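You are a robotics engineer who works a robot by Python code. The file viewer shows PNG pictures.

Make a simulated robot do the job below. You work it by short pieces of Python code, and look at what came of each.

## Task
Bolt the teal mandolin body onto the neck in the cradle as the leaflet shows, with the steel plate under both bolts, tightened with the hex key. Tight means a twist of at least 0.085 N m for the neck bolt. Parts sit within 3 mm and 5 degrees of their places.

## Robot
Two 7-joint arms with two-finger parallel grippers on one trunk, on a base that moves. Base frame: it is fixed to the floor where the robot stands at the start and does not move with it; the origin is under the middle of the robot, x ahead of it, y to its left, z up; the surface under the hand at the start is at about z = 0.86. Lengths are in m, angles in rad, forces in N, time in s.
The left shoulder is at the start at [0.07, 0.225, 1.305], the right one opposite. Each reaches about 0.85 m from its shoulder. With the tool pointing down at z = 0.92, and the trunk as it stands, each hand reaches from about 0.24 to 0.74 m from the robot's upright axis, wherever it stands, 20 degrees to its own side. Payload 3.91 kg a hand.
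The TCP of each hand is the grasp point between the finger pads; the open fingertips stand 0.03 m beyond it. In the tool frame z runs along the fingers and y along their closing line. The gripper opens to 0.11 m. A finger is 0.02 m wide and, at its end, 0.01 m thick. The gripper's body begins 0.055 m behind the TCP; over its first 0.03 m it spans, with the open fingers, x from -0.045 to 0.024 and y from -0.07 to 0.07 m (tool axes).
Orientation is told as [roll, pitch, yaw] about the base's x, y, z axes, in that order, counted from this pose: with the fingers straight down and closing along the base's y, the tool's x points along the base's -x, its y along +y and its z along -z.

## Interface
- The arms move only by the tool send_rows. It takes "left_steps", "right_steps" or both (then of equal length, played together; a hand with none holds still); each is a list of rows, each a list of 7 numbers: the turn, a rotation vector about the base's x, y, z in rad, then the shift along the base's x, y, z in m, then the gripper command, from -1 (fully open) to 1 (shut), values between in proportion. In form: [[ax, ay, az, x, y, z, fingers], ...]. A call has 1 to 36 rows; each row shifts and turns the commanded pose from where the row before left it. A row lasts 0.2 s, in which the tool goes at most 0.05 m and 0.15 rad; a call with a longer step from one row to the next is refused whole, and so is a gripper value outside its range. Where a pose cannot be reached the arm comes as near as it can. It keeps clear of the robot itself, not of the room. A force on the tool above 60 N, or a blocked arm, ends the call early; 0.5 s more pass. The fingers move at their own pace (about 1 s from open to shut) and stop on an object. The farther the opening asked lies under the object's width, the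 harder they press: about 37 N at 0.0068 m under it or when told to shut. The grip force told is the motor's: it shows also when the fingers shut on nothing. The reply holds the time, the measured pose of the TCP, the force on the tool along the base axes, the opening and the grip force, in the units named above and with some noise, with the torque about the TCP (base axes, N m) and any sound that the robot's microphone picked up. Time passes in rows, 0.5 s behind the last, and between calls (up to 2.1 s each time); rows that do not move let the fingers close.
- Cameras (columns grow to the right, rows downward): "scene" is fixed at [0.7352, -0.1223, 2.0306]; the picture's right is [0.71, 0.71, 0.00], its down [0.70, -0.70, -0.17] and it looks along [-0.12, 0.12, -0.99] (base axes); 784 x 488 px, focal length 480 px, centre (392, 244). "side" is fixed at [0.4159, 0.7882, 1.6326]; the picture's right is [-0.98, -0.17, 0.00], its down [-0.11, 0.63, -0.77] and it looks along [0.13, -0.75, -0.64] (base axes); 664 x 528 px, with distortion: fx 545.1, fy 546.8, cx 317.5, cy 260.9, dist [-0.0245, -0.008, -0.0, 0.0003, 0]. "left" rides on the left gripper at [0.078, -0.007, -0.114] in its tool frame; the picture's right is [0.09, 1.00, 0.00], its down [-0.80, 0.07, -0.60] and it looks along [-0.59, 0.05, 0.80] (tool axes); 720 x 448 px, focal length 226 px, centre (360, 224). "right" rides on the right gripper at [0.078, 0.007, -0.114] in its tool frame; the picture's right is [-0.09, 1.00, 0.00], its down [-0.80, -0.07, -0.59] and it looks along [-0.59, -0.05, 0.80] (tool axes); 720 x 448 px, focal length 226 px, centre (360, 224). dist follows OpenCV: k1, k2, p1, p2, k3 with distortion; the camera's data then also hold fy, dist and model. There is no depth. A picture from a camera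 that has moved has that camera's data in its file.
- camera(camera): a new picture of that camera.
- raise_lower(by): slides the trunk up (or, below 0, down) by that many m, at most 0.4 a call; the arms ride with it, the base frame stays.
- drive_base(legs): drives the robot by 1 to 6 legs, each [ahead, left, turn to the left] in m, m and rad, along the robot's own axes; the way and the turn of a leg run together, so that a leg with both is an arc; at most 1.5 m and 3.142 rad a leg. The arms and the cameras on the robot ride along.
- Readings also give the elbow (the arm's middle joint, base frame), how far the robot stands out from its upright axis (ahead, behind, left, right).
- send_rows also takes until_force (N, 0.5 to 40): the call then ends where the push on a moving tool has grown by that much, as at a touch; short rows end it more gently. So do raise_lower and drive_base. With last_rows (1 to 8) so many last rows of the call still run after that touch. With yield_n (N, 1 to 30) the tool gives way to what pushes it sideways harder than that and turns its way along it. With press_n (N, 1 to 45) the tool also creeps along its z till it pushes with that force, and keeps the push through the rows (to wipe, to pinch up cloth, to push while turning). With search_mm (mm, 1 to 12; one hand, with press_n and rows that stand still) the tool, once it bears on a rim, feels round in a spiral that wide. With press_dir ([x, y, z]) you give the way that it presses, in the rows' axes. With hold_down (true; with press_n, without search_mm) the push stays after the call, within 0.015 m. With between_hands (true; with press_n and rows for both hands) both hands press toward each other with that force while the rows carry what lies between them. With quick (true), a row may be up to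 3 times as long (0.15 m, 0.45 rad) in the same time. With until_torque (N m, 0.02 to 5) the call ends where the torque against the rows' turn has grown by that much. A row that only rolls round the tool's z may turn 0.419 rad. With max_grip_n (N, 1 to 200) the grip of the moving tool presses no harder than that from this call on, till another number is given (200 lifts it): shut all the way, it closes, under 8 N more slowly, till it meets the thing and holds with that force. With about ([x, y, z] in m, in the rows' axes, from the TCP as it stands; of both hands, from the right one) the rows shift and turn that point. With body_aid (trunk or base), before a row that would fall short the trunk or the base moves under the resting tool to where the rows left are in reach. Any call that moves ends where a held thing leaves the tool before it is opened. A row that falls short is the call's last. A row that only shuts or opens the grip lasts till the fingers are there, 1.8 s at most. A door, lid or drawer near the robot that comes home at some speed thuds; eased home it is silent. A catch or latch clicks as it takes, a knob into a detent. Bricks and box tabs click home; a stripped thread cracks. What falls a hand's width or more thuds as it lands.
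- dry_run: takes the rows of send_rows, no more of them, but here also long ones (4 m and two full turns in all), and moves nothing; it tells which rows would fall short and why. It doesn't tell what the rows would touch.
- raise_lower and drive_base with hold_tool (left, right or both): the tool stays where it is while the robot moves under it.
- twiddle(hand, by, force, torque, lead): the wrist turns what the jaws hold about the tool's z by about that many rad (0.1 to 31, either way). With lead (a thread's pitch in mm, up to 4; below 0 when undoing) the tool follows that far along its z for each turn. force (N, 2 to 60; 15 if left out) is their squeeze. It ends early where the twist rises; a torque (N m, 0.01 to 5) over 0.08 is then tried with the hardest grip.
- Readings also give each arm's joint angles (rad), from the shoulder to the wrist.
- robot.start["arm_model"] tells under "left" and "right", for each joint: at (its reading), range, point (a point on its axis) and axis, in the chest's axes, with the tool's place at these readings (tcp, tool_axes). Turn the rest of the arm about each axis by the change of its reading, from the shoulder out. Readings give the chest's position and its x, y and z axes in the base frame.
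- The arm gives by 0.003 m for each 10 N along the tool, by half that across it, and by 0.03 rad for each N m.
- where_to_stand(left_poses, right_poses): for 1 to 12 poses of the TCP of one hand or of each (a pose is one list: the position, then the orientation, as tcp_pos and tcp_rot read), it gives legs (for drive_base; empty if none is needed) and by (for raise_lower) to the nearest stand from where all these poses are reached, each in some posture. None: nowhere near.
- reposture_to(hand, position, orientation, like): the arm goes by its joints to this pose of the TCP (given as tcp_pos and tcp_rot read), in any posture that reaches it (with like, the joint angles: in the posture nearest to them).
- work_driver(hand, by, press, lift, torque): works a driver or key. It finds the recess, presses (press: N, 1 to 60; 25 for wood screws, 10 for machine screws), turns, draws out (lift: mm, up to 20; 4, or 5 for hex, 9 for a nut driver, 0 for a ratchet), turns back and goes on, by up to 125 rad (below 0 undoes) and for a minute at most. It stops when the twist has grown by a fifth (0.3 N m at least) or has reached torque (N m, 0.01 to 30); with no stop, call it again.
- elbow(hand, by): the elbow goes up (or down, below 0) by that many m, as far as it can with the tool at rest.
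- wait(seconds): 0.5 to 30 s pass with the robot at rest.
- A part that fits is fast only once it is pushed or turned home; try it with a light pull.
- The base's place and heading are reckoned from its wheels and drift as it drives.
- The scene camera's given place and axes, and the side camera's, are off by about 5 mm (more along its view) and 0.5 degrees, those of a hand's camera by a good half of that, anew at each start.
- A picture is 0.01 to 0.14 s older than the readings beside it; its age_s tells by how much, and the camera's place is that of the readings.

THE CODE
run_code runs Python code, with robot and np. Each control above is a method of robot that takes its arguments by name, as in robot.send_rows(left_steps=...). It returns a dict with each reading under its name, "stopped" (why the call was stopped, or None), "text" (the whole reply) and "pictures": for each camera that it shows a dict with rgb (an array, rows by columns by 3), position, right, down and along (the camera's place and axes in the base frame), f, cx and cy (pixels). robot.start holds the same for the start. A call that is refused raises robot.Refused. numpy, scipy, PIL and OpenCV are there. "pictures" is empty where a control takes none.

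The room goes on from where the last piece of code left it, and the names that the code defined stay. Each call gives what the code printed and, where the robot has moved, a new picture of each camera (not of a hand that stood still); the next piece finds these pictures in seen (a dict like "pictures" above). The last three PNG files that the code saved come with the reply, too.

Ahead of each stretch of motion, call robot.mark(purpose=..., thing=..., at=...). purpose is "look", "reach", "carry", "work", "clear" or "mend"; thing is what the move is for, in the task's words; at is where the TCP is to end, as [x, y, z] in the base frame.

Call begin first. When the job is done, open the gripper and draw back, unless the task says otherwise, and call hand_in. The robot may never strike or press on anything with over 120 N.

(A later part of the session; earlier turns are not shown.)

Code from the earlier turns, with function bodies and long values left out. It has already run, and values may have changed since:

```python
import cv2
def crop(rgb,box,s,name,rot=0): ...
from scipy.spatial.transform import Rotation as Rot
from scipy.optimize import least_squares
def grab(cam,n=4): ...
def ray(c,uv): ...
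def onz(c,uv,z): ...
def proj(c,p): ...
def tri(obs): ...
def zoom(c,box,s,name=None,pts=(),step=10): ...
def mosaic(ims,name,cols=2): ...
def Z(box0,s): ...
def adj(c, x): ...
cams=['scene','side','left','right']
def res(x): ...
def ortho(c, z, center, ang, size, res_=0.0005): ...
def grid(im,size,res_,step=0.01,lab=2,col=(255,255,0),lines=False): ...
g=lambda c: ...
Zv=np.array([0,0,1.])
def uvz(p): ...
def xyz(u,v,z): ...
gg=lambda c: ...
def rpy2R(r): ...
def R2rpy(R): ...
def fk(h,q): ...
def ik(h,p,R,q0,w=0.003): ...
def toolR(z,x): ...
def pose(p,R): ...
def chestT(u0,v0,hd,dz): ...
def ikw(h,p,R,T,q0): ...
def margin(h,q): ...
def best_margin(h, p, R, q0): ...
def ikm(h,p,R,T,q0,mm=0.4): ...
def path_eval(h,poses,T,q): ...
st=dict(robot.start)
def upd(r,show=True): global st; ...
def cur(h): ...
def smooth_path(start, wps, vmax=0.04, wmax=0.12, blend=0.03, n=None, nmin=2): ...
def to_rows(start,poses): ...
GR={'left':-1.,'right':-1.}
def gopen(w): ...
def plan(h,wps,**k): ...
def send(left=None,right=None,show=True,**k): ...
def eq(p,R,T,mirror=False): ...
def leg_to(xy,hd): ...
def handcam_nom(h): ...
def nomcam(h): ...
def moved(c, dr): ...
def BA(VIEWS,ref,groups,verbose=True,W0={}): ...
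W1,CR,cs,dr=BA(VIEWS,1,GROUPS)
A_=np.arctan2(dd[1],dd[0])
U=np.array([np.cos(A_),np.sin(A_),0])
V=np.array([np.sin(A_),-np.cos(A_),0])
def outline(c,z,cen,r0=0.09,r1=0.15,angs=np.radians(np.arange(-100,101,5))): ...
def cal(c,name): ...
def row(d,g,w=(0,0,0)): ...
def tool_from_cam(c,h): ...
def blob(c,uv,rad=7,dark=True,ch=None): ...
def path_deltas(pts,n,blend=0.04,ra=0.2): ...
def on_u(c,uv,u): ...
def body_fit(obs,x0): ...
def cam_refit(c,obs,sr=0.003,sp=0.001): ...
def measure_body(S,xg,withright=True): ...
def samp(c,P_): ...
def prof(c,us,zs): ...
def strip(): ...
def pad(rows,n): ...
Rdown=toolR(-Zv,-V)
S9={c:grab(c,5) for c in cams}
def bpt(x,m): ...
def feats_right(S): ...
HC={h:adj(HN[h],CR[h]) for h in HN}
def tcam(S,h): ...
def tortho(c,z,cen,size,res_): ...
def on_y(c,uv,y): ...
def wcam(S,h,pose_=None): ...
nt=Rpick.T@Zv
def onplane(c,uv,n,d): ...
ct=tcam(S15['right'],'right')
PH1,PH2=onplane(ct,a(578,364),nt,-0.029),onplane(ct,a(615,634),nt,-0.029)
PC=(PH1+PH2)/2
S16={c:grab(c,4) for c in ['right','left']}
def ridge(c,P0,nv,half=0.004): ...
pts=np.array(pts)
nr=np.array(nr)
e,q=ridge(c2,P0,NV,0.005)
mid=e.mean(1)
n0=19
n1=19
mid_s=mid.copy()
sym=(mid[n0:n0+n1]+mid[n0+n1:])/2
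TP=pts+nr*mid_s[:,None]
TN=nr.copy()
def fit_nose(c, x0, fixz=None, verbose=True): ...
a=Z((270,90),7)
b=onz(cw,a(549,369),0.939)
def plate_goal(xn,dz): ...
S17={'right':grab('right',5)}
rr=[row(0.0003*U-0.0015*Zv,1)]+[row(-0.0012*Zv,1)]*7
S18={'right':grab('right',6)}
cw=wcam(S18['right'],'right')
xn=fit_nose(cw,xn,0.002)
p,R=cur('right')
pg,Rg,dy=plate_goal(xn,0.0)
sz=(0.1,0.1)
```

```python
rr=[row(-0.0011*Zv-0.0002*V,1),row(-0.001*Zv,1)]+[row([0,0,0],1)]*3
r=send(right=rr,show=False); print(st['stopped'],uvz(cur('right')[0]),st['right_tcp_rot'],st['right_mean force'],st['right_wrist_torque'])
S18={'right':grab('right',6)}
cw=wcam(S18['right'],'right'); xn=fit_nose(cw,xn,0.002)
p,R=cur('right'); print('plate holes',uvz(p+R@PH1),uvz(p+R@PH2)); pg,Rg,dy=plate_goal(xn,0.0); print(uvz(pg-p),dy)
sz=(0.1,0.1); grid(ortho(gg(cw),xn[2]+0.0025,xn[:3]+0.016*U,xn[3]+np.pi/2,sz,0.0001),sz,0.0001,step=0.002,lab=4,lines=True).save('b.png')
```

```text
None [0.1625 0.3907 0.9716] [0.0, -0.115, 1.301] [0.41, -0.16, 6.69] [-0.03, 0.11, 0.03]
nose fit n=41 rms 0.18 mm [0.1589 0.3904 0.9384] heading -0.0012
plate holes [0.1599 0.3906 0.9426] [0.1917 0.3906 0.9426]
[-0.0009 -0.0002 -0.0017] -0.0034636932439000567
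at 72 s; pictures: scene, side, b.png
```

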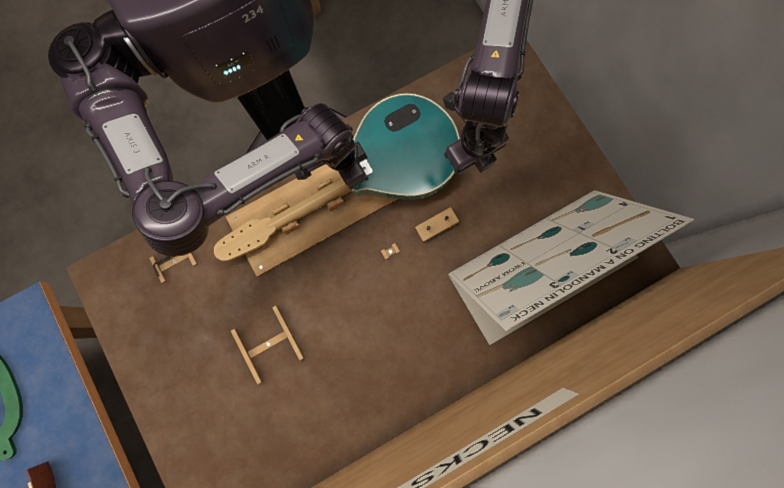

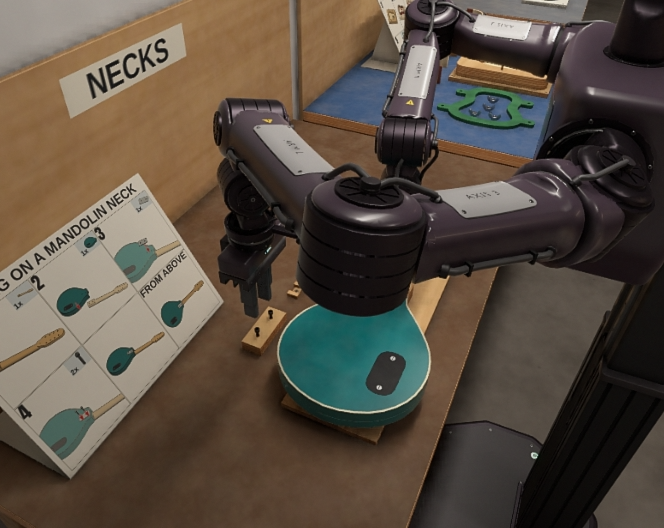

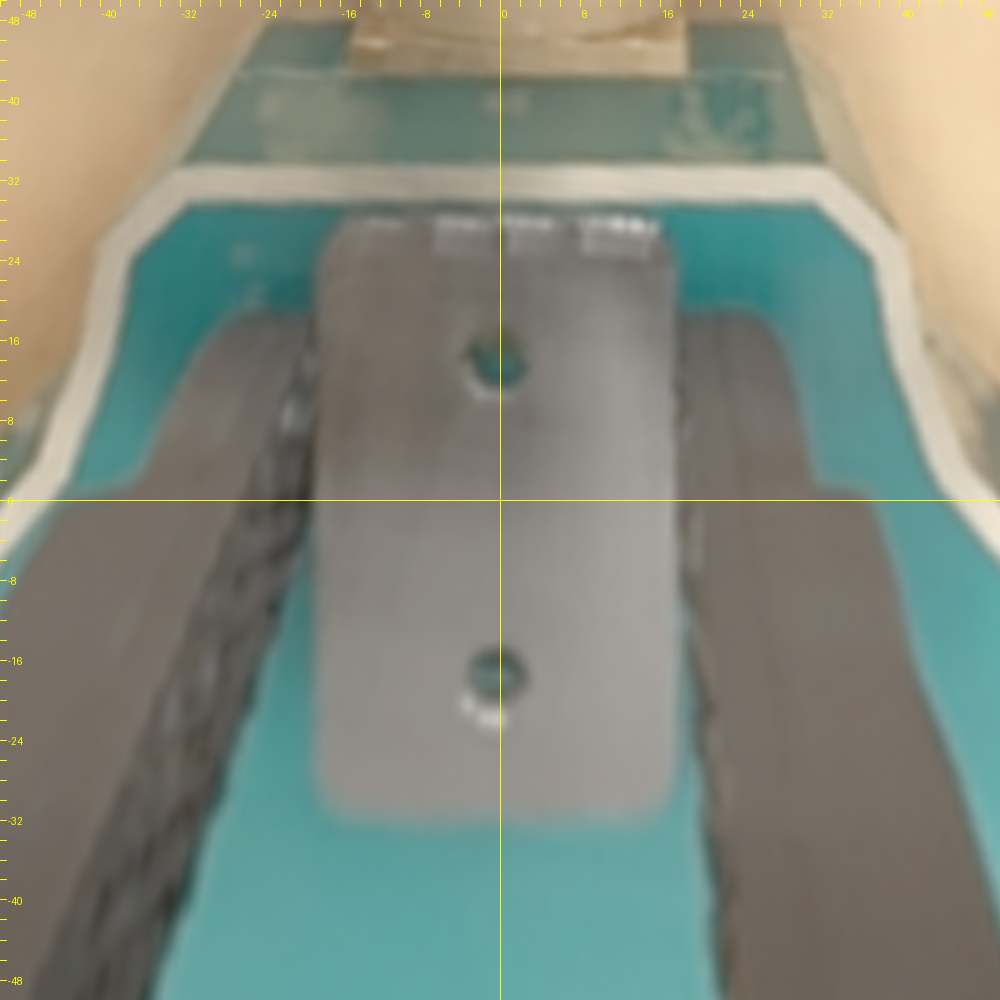

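```python
PH1,PH2=[onplane(ct,uv,nt,-0.0299) for uv in (Z((280,140),8)(578,364),Z((280,140),8)(615,634))]; PC=(PH1+PH2)/2
rr=[row(0.002*Zv,1),row(-0.001*U-0.0002*V,1),row(-0.0007*U,1)]+[row([0,0,0],1)]*2
r=send(right=rr,show=False); print(st['stopped'],uvz(cur('right')[0]),st['right_tcp_rot'],st['right_mean force'],st['right_wrist_torque'])
def plate_check():
    global xn,cw
    cw=wcam(grab('right',6),'right'); xn=fit_nose(cw,xn,0.002)
    p,R=cur('right'); print('plate holes',uvz(p+R@PH1),uvz(p+R@PH2)); pg,Rg,dy=plate_goal(xn,0.0); print('to go',uvz(pg-p),dy)
    sz=(0.1,0.1); grid(ortho(gg(cw),(p+R@PC)[2],xn[:3]+0.016*U,xn[3]+np.pi/2,sz,0.0001),sz,0.0001,step=0.002,lab=4,lines=True).save('b.png')
plate_check()
```

```text
None [0.1616 0.3916 0.9721] [0.0, -0.115, 1.301] [0.04, 0.4, 4.32] [-0.01, 0.08, -0.01]
nose fit n=40 rms 0.20 mm [0.1596 0.3916 0.9394] heading -0.0010
plate holes [0.1596 0.3916 0.9422] [0.1916 0.3915 0.9422]
to go [ 0.      0.     -0.0003] -0.003347948498325648
at 73 s; pictures: scene, side, b.png
```

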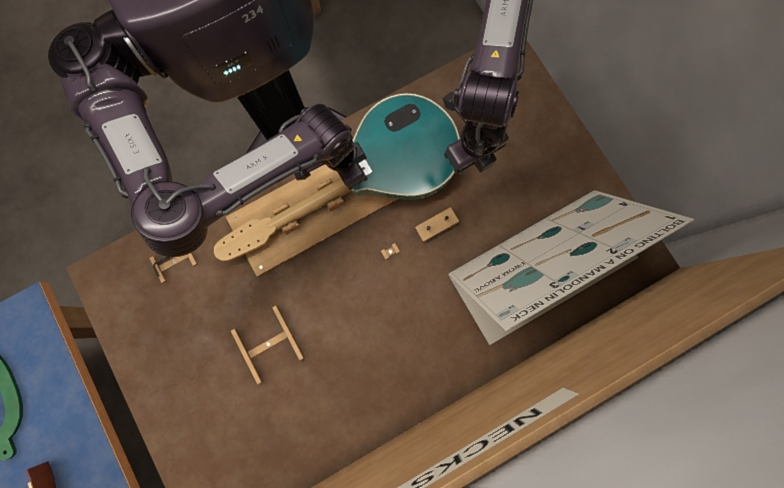

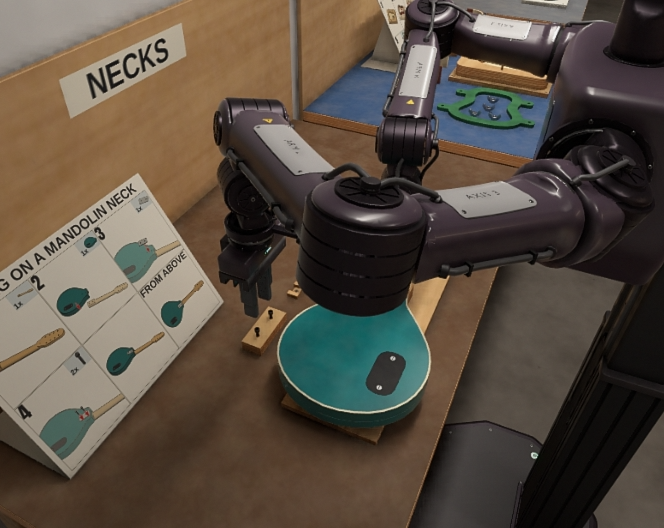

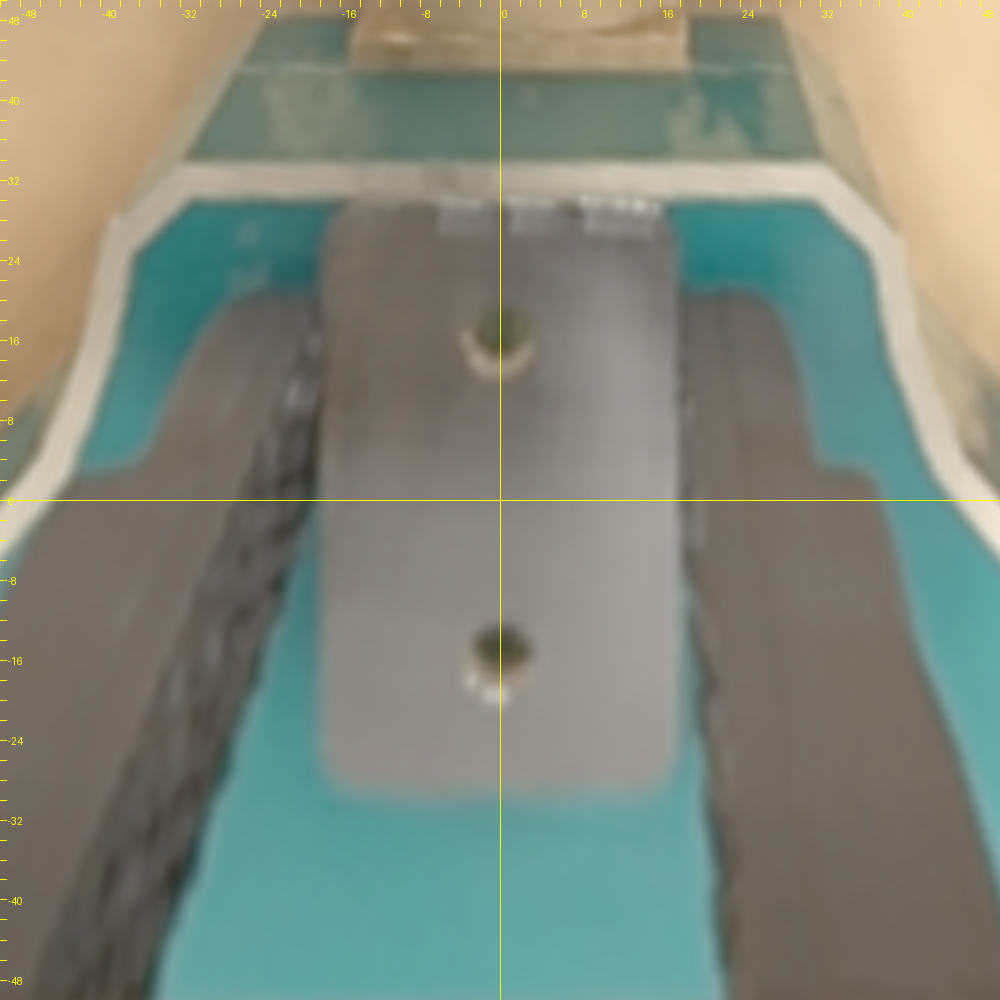

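```python
pr0,Rr0=cur('right'); pl0,Rl0=cur('left')
g1=gopen(0.05)
robot.mark(purpose='clear',thing='steel plate',at=(pr0+0.03*Zv).tolist())
r=send(right=[row(0.0006*Zv,g1)]+[row([0,0,0],g1)]*3,show=False); print(st['right_opening'],st['right_mean force'])
plate_check()
```

```text
0.0502 [-0.06, 0.31, -0.2]
nose fit n=25 rms 0.15 mm [0.1583 0.39   0.9397] heading -0.0001
plate holes [0.1585 0.3902 0.9414] [0.1906 0.3901 0.9413]
to go [-0.0002 -0.0001  0.0009] -0.0023935592572179587
at 75 s; pictures: scene, right, side, b.png
```

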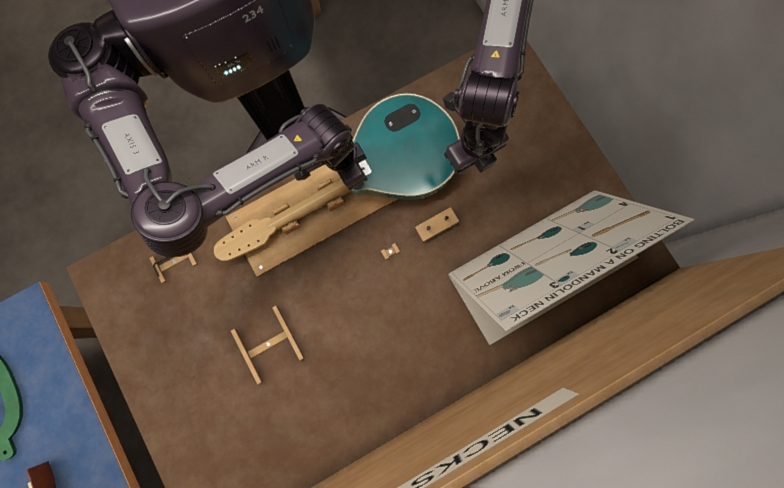

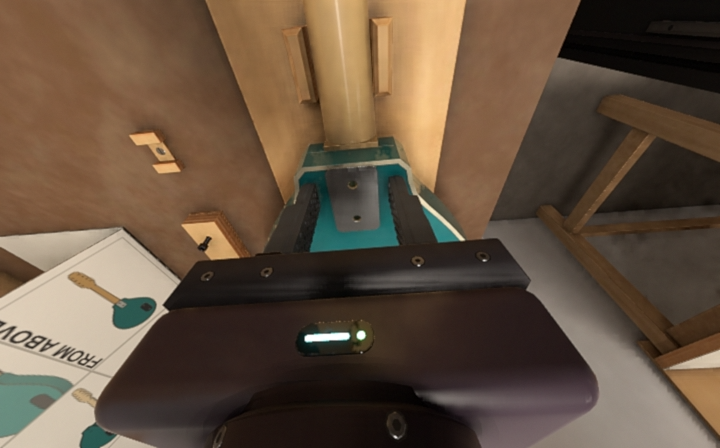

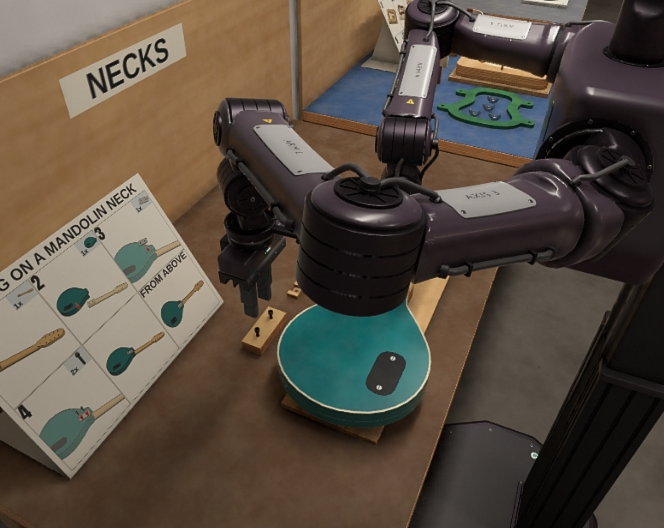

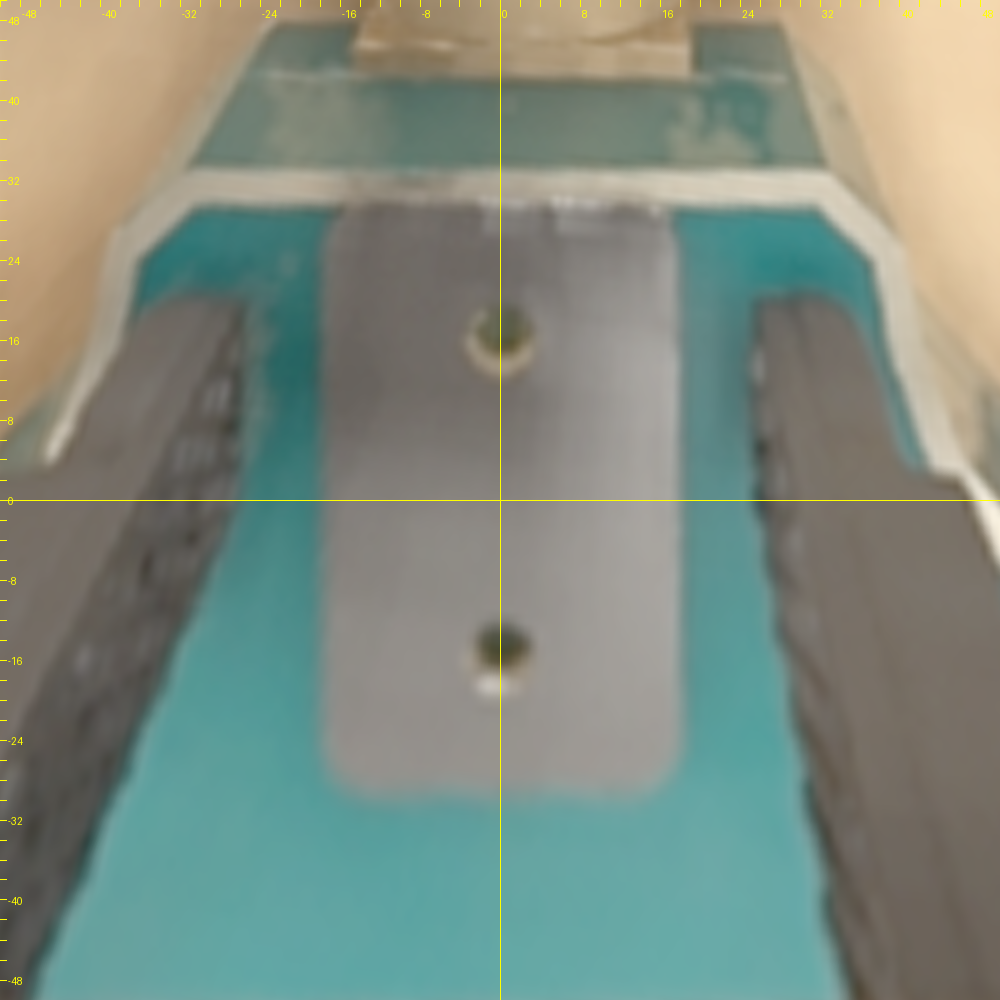

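```python
l9=Z((250,135),9); r9=Z((510-95,190),9)
cl9,cr9=cal(S9['left'],'left'),cal(S9['right'],'right')
# tie both cameras to the block's corners
blk={n:W1[n] for n in ('blkA','blkB','blkC','blkD')}
cl9,_,f1=cam_refit(cl9,[(blk['blkA'],l9(70,98),.4),(blk['blkB'],l9(758,152),.4),(blk['blkD'],l9(117,352),.4)],0.003,0.002)
cr9,_,f2=cam_refit(cr9,[(blk['blkA'],r9(1217,130),.4),(blk['blkB'],r9(1577,388),.4),(blk['blkC'],r9(1346,543),.4),(blk['blkD'],r9(986,313),.4)],0.003,0.002)
def bolt_sil(c,base,top,rh=0.00425,hh=0.005,rs=0.0025):
    ax=(top-base)/np.linalg.norm(top-base); e1=np.cross(ax,[1,0,0]); e1/=np.linalg.norm(e1); e2=np.cross(ax,e1)
    t=np.linspace(0,2*np.pi,25)[:-1]; cir=np.cos(t)[:,None]*e1+np.sin(t)[:,None]*e2
    return [proj(c,np.r_[top+rh*cir,top-hh*ax+rh*cir]),proj(c,np.r_[base+rs*cir,top-hh*ax+rs*cir])]
def render(polys,box,s=8,blur=0.6):
    m=np.zeros(((box[3]-box[1])*s,(box[2]-box[0])*s),np.uint8)
    for P_ in polys:
        h=cv2.convexHull((((P_-box[:2])*s-.5)*16).round().astype(np.int32)); cv2.fillConvexPoly(m,h,255,cv2.LINE_AA,4)
    m=cv2.GaussianBlur(m.astype(np.float32)/255,(0,0),blur*s)
    return cv2.resize(m,(box[2]-box[0],box[3]-box[1]),interpolation=cv2.INTER_AREA)
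def darkmask(c,box):
    im=c['rgb'][box[1]:box[3],box[0]:box[2],0].astype(float); bg=np.percentile(im,75); return np.clip((bg*0.8-im)/(bg*0.8-25),0,1)
for name,boxes in (('bolt1',[(266,155,287,174),(542,217,563,235)]),('bolt2',[(305,158,324,176),(562,231,583,248)])):
    b0=W1[name].copy()
    def f(x):
        base=np.r_[x[:2],0.8800]; top=x[2:5]; r=[]
        for c,bx in zip((cl9,cr9),boxes):
            m=render(bolt_sil(c,base,top,x[5],x[6],x[7]),np.array(bx)); d=darkmask(c,bx); w=np.ones_like(d)
            if name=='bolt2' and c is cr9: w=cv2.dilate((m>0.3).astype(np.uint8),np.ones((3,3)))*0.7
            r.append(((m-d)*w).ravel())
        return np.concatenate(r+[(x[5:]-[.00425,.005,.0025])/0.0005])
    s=least_squares(f,np.r_[b0[:2],b0[:2],0.898,.00425,.005,.0025],diff_step=None,x_scale=1e-3,jac=lambda x:np.stack([(f(x+2e-4*e)-f(x-2e-4*e))/4e-4 for e in np.eye(8)],1))
    print(name,uvz(np.r_[s.x[:2],0.88]),uvz(s.x[2:5]),s.x[5:],s.cost)
```

```text
bolt1 [0.2581 0.5795 0.88  ] [0.2576 0.5792 0.8974] [0.0041 0.005  0.0025] 1.5170319441644746
bolt2 [0.3076 0.5792 0.88  ] [0.3079 0.5788 0.8981] [0.0042 0.005  0.0025] 2.878382495723243
at 75 s; pictures: none, as the robot has not moved
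```

```python
cl16=cal(S16['left'],'left'); print(uvz(onz(cl16,blob(S16['left'],(200.5,151),4)[:2],0.862))-uvz(W1['rest']))
pr0,Rr0=cur('right')
Rk=toolR(-Zv,-U); pK=xyz(-0.298,0.326,0.955)
pB=xyz(0.2585,0.582,0.950)
rr=plan('right',[(pr0+0.05*Zv,Rr0,g1),(xyz(-0.2,0.345,1.0),Rk,gopen(0.024)),(pK,Rk,gopen(0.024))],vmax=0.035,blend=0.025)
rl=plan('left',[(pB+0.04*Zv,Rdown,gopen(0.024)),(pB,Rdown,gopen(0.024))],n=len(rr)-4,blend=0.02)
rl=[row([0,0,0],GR['left'])]*4+rl
t=robot.dry_run(left_steps=rl,right_steps=rr)['text']; print(len(rr),t)
if t.startswith('every row'):
    robot.mark(purpose='reach',thing='first neck bolt',at=pB.tolist())
    r=send(left=rl,right=rr)
    S20={c:grab(c,5) for c in cams}
    mosaic([zoom(S20['left'],(320,130,440,230),7),zoom(S20['scene'],(335,150,385,195),14)],'a.png')
```

```text
[0.001  0.0047 0.0007]
17 every row is in reach
time: 80.0
left_tcp_pos: [0.6317, 0.0938, 0.9487]
left_tcp_rot: [0.006, -0.004, -0.271]
left_contact_force: [0.3, -0.6, -0.3]
left_wrist_torque: [-0.03, 0.0, -0.01]
left_opening: 0.0241
left_grasp_force: 0.0
left_joint angles: [1.716, 0.513, -2.108, 1.522, -1.11, 0.14, 2.564]
left_elbow: [0.5037, 0.3254, 1.3349]
right_tcp_pos: [0.2359, -0.3769, 0.9556]
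right_tcp_rot: [-0.001, -0.01, 1.299]
right_contact_force: [-1.0, 0.0, -0.1]
right_wrist_torque: [0.02, -0.02, 0.01]
right_opening: 0.0238
right_grasp_force: 0.1
right_joint angles: [1.614, 1.834, -1.972, 2.3, -1.297, -0.239, 0.45]
right_elbow: [-0.0353, -0.4454, 1.2974]
left joints allow a turn about the tool's z of: [5.76, -0.524]
right joints allow a turn about the tool's z of: [2.443, -3.491]
trunk travel left (down, up): [-0.803, 0.137]
robot x, y, heading: [0.082, 0.0624, -0.261]
stands out: [0.572, 0.265, 0.436, 0.59]
chest position: [0.0892, 0.0613, 1.3074]
chest axes: [[0.9673, -0.2538, -0.0033], [0.2538, 0.9673, 0.001], [0.003, -0.0018, 1.0]]
at 80 s; pictures: scene, right, left, side, a.png
```

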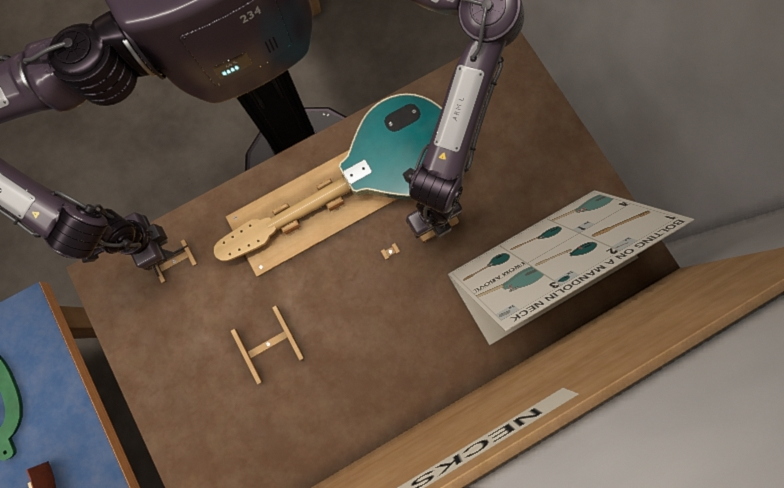

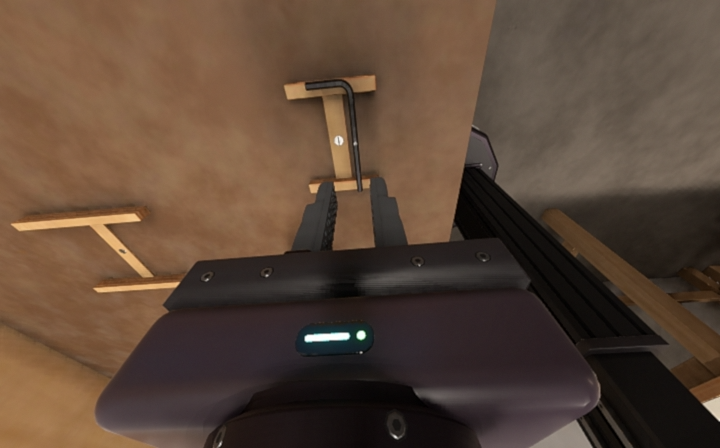

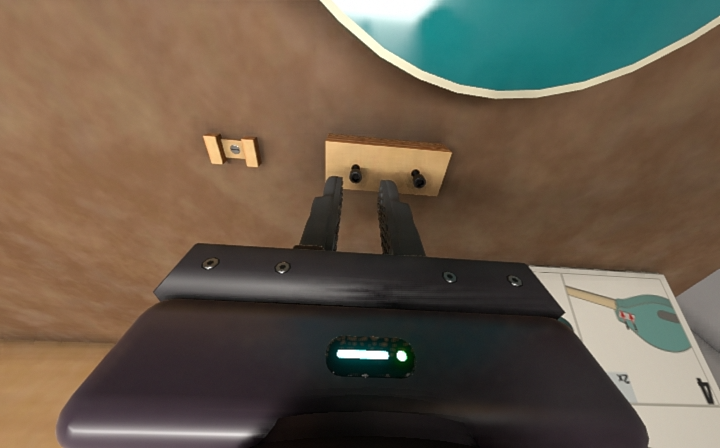

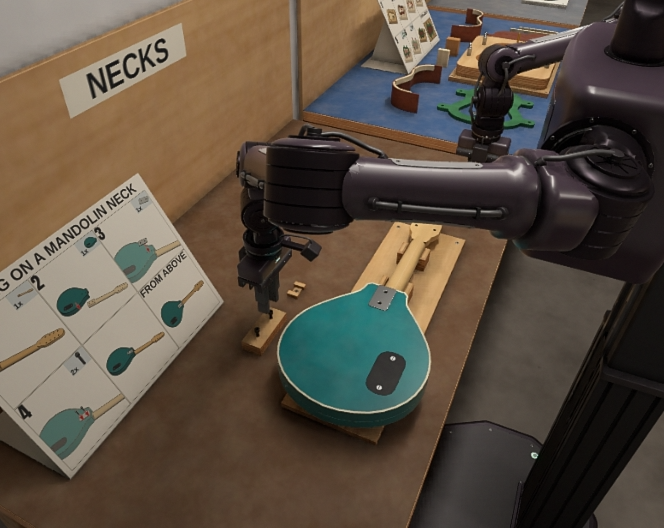

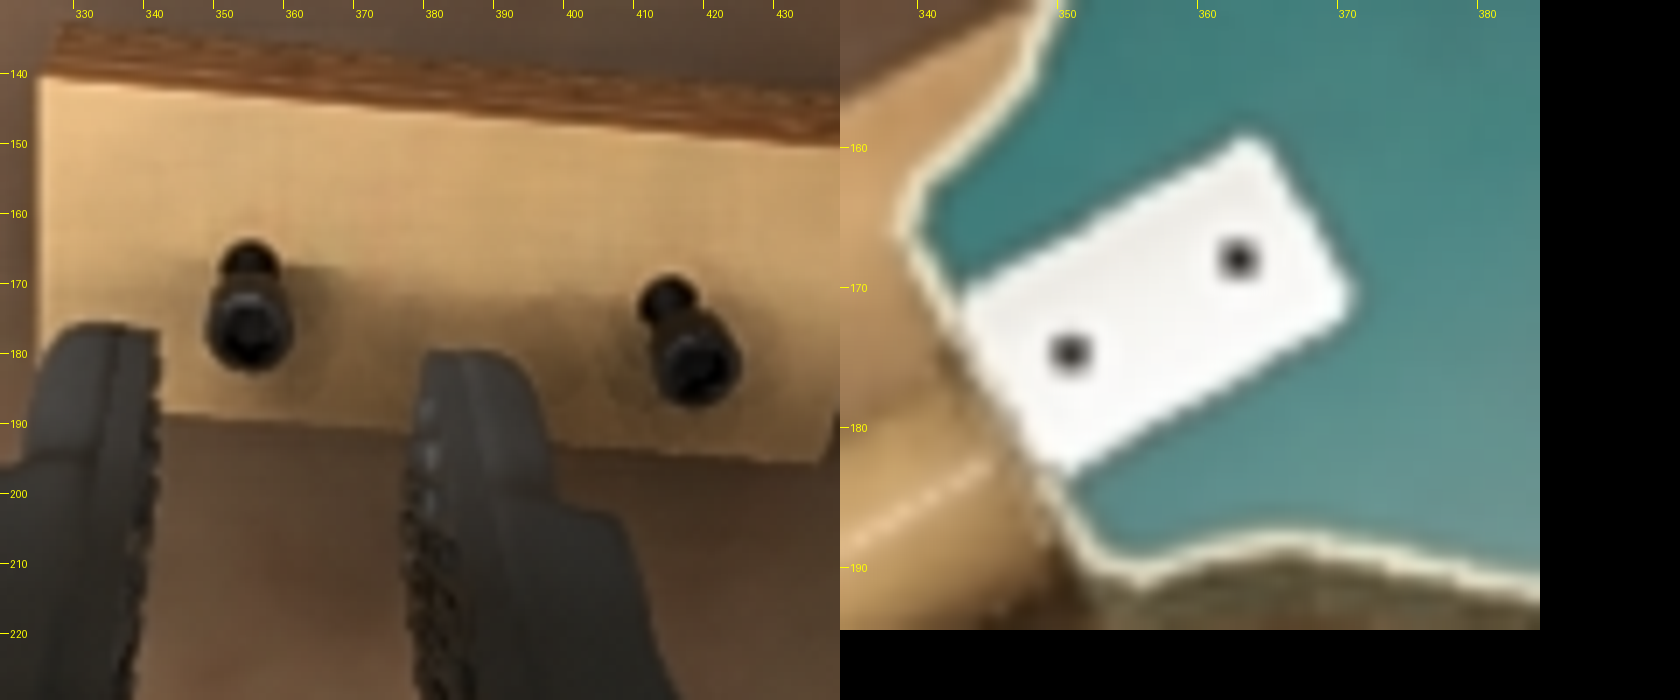

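```python
cw=wcam(S20['left'],'left'); a=Z((320,130),7); p,R=cur('left')
for z in (0.879,0.881,0.883):
    A1,C1=onz(cw,a(39,75),z),onz(cw,a(818,462),z); print(z,'block diag',uvz(C1-A1))
def fit_bolts(c,boxes,guess,zb):
    out=[]
    for bx,g_ in zip(boxes,guess):
        d=darkmask(c,bx)
        def f(x):
            m=render(bolt_sil(c,np.r_[x[:2],zb],np.r_[x[2:4],zb+0.0177],x[4],0.005,x[5]),np.array(bx),blur=0.5)
            return np.r_[(m-d).ravel(),(x[4:]-[.00425,.0025])/0.0005]
        s=least_squares(f,np.r_[g_[:2],g_[:2],.00425,.0028],x_scale=1e-3,jac=lambda x:np.stack([(f(x+1e-4*e)-f(x-1e-4*e))/2e-4 for e in np.eye(6)],1))
        out.append((np.r_[s.x[:2],zb],np.r_[s.x[2:4],zb+0.0177],s.x[4:]))
    return out
for zb in (0.879,0.881):
    fb=fit_bolts(cw,[(346,161,366,187),(408,166,430,192)],[onz(cw,a(249,333),zb+.0177),onz(cw,a(698,368),zb+.0177)],zb)
    for b_,t_,r_ in fb: print(zb,uvz(b_),uvz(t_),r_,'tool',R.T@(t_-p))
    print('spacing',np.linalg.norm(fb[0][0]-fb[1][0]),np.linalg.norm(fb[0][1]-fb[1][1]))
```

```text
0.879 block diag [0.1    0.0405 0.    ]
0.881 block diag [0.0989 0.04   0.    ]
0.883 block diag [0.0977 0.0396 0.    ]
0.879 [0.2572 0.5833 0.879 ] [0.2577 0.5839 0.8967] [0.0046 0.0028] tool [-0.0007 -0.0035  0.052 ]
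0.879 [0.3075 0.5835 0.879 ] [0.3078 0.5844 0.8967] [0.0046 0.0028] tool [-0.0014  0.0465  0.0523]
spacing 0.050288237113222604 0.050021806746437664
0.881 [0.2572 0.5824 0.881 ] [0.2577 0.5829 0.8987] [0.0045 0.0028] tool [ 0.0002 -0.0035  0.05  ]
0.881 [0.3069 0.5827 0.881 ] [0.3071 0.5834 0.8987] [0.0045 0.0028] tool [-0.0004  0.0458  0.0503]
spacing 0.04973936906970737 0.04937523481387649
at 80 s; pictures: none, as the robot has not moved
```

```python
head=fit_bolts(cw,[(346,161,366,187)],[onz(cw,a(249,333),0.8974)],0.8797)[0][1]; print(uvz(head))
pg=head+0.0235*Zv; g_=gopen(0.018)
rl=plan('left',[(pg+0.012*Zv,Rdown,g_),(pg,Rdown,g_)],n=5,blend=0.006)
r=send(left=rl,show=False); print(uvz(cur('left')[0]),uvz(pg),st['left_tcp_rot'],st['left_contact_force'],st['left_opening'])
S21={c:grab(c,5) for c in ['left']}
zoom(gg(S21['left']),(320,140,460,230),9,'a.png',pts=[proj(HC['left'],[0,0,0.0235])-.5])
```

```text
[0.2577 0.5835 0.8974]
[0.2564 0.583  0.9212] [0.2577 0.5835 0.9209] [-0.002, 0.003, -0.28] [-0.6, -0.2, 0.4] 0.0182
at 81 s; pictures: scene, left, side, a.png
```

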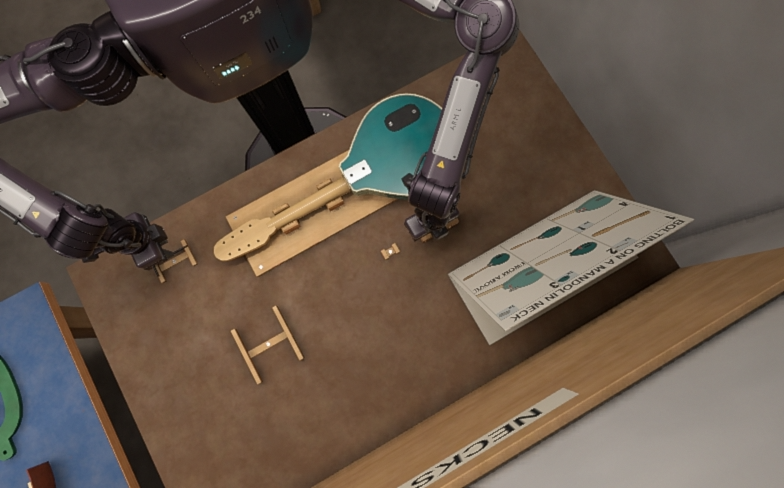

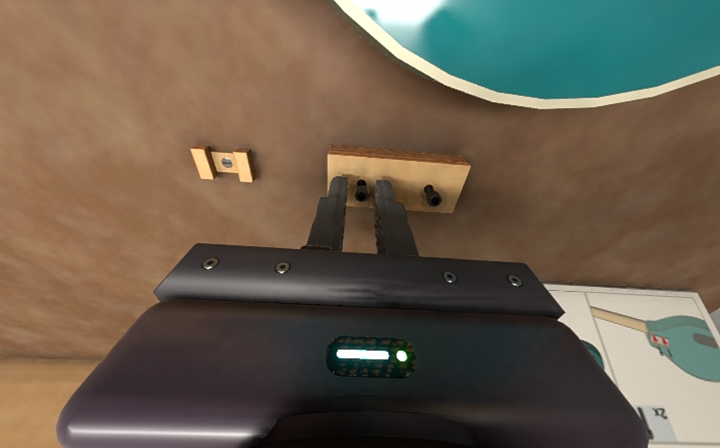

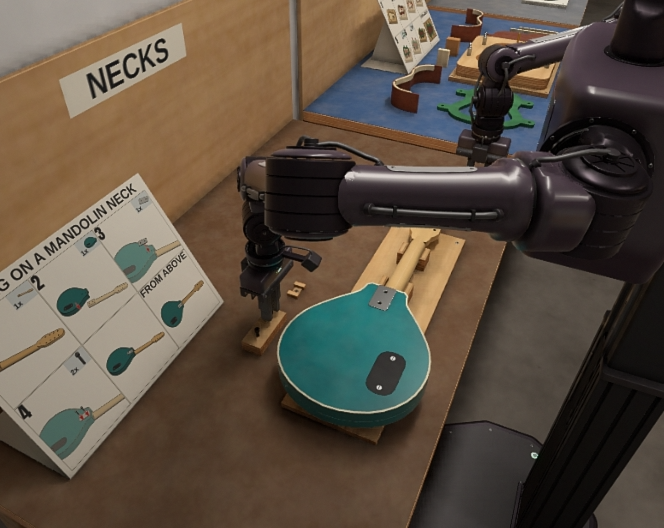

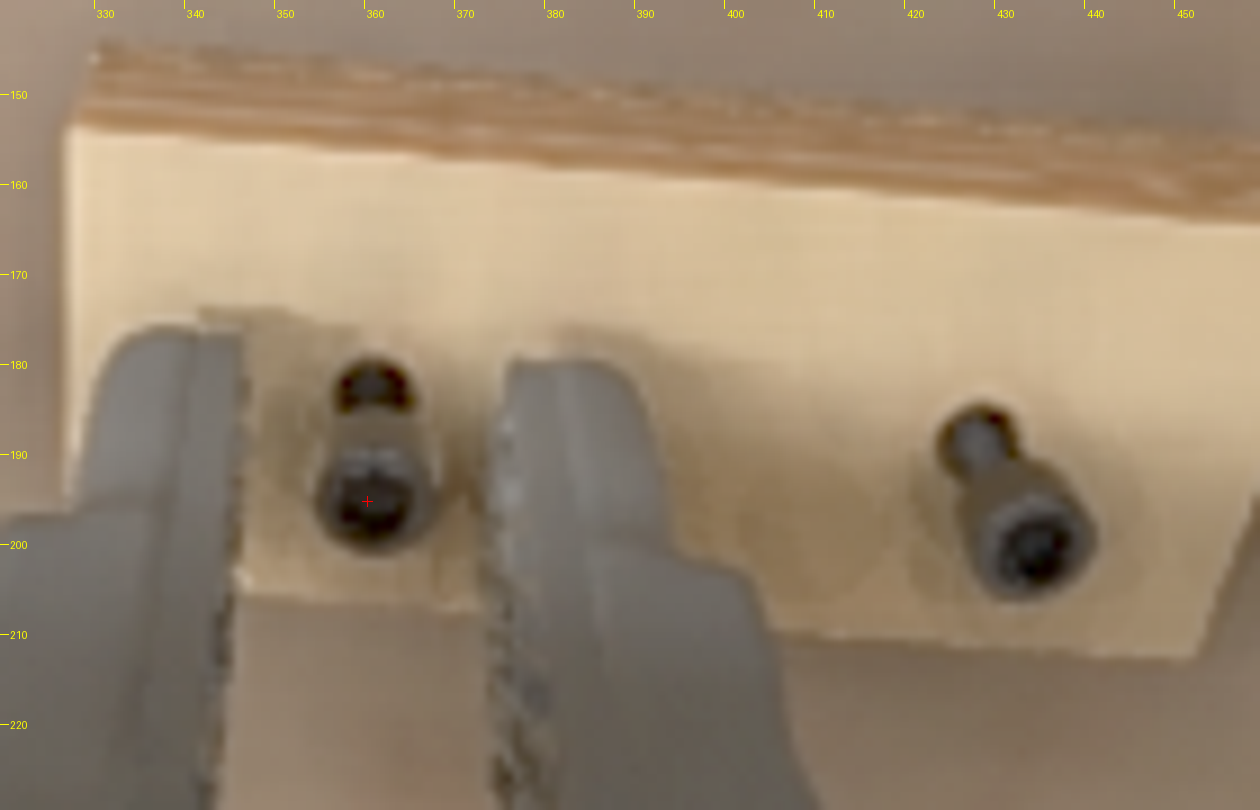

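```python
r=send(left=[row(0.0005*U,GR['left']),row([0,0,0],1)],max_grip_n=22,show=False); print(st['left_opening'],st['left_grasp_force'],st['left_contact_force'])
S22={'left':grab('left',3)}
if 0.005<st['left_opening']<0.01:
    robot.mark(purpose='carry',thing='first neck bolt',at=xyz(0.1915,0.391,0.98).tolist())
    r=send(left=[row(z*Zv,1) for z in (0.003,0.007,0.01,0.012,0.012,0.008,0.003)],show=False); print(st['stopped'],st['left_opening'],st['left_grasp_force'],st['left_contact_force'])
S23={c:grab(c,6) for c in ['left','side']}
pts=[proj(HC['left'],[0,0,z])-.5 for z in (0.0235,0.0535,0.0585)]
mosaic([zoom(gg(S22['left']),(330,150,400,220),10,pts=pts),zoom(gg(S23['left']),(330,150,400,220),10,pts=pts),zoom(gg(S23['side']),(235,265,305,335),10)],'a.png',3)
```

```text
0.0085 24.1 [0.3, 0.5, 1.6]
None 0.0085 24.1 [0.6, 0.7, 0.0]
at 84 s; pictures: scene, left, side
```

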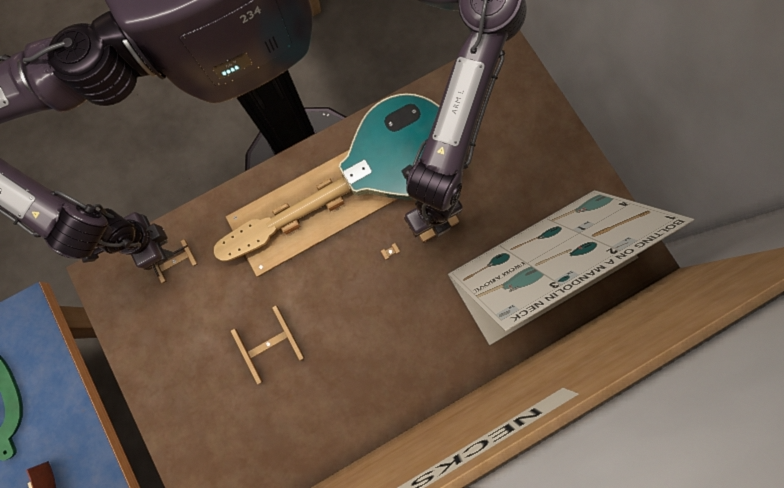

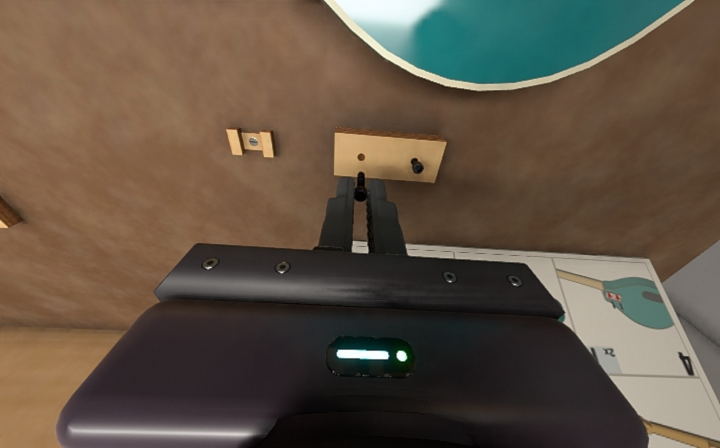

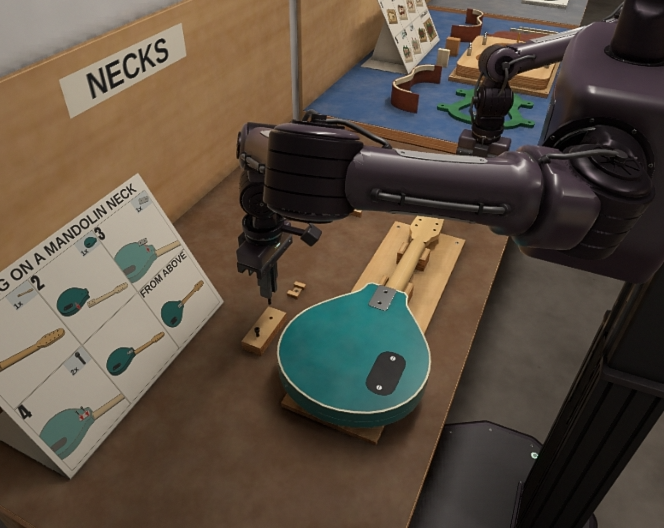

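```python
csd=cal(S23['side'],'side'); p,R=cur('left')
mosaic([zoom(gg(S22['left']),(335,155,390,215),10,pts=pts),zoom(gg(S23['left']),(335,155,390,215),10,pts=pts),zoom(gg(S23['side']),(245,270,300,330),10,pts=[proj(csd,p+R@[0,0,z])-.5 for z in (0.03,0.0585)])],'b.png',3)
print(pts)
```

```text
[array([360.3705, 195.1704]), array([360.2826, 176.0836]), array([360.2702, 173.4029])]
at 84 s; pictures: b.png
```

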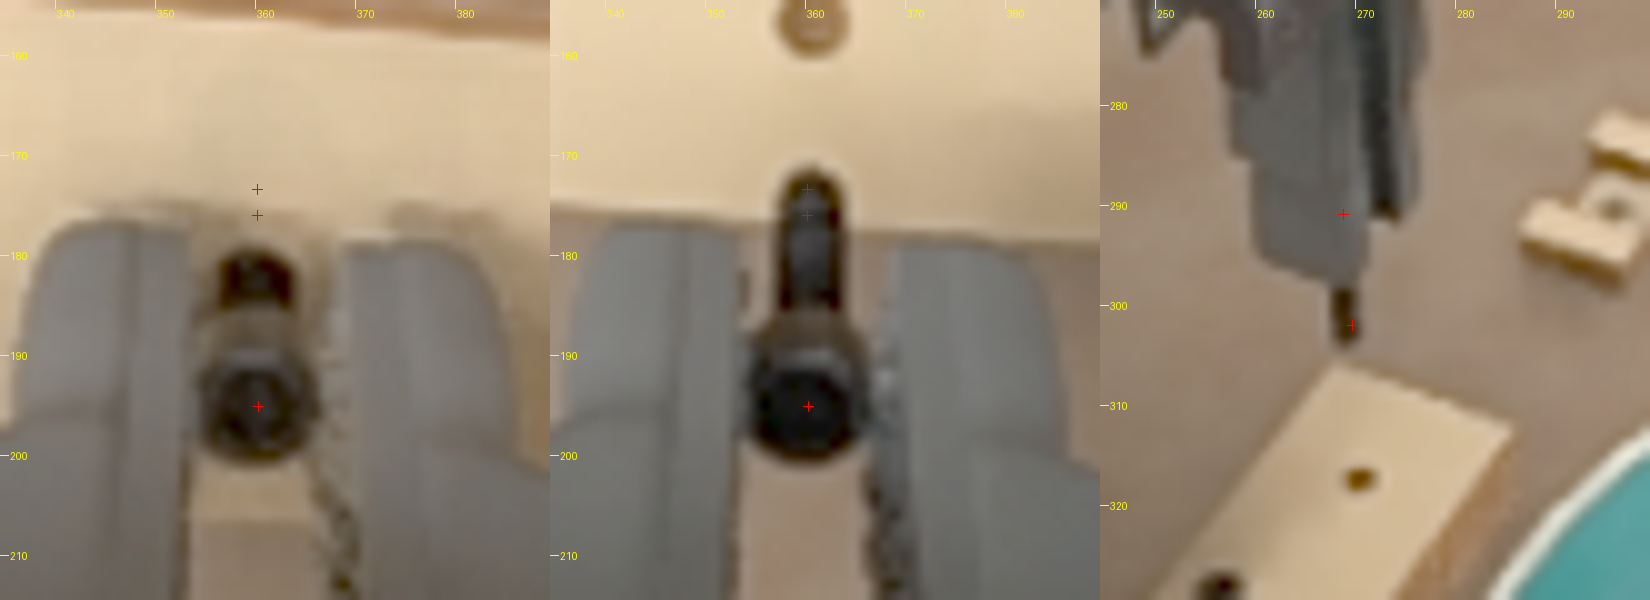

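```python
TIP=np.array([-0.0002,0.0001,0.0585])
p,R=cur('left'); H1=xyz(0.1595,0.3912,0.942)
pg=H1+0.008*Zv-Rdown@TIP
rl=plan('left',[(p+0.045*Zv-0.01*V,Rdown,1),(pg+0.014*Zv+0.005*V,Rdown,1),(pg,Rdown,1)],vmax=0.028,blend=0.015)
r=send(left=rl,show=False); print(len(rl),st['stopped'],uvz(cur('left')[0]),uvz(pg),st['left_tcp_rot'],st['left_contact_force'],st['left_opening'],st['left_joint angles'])
S24={c:grab(c,6) for c in ['left','side']}
zoom(gg(S24['left']),(320,130,440,230),10,'a.png',pts=pts)
```

```text
12 None [0.1861 0.4443 1.0209] [0.1594 0.391  1.0085] [-0.006, 0.006, -0.27] [0.3, 0.5, -0.5] 0.0085 [1.634, 0.593, -1.705, 2.063, -1.454, 0.003, 3.021]
at 87 s; pictures: scene, left, side, a.png
```

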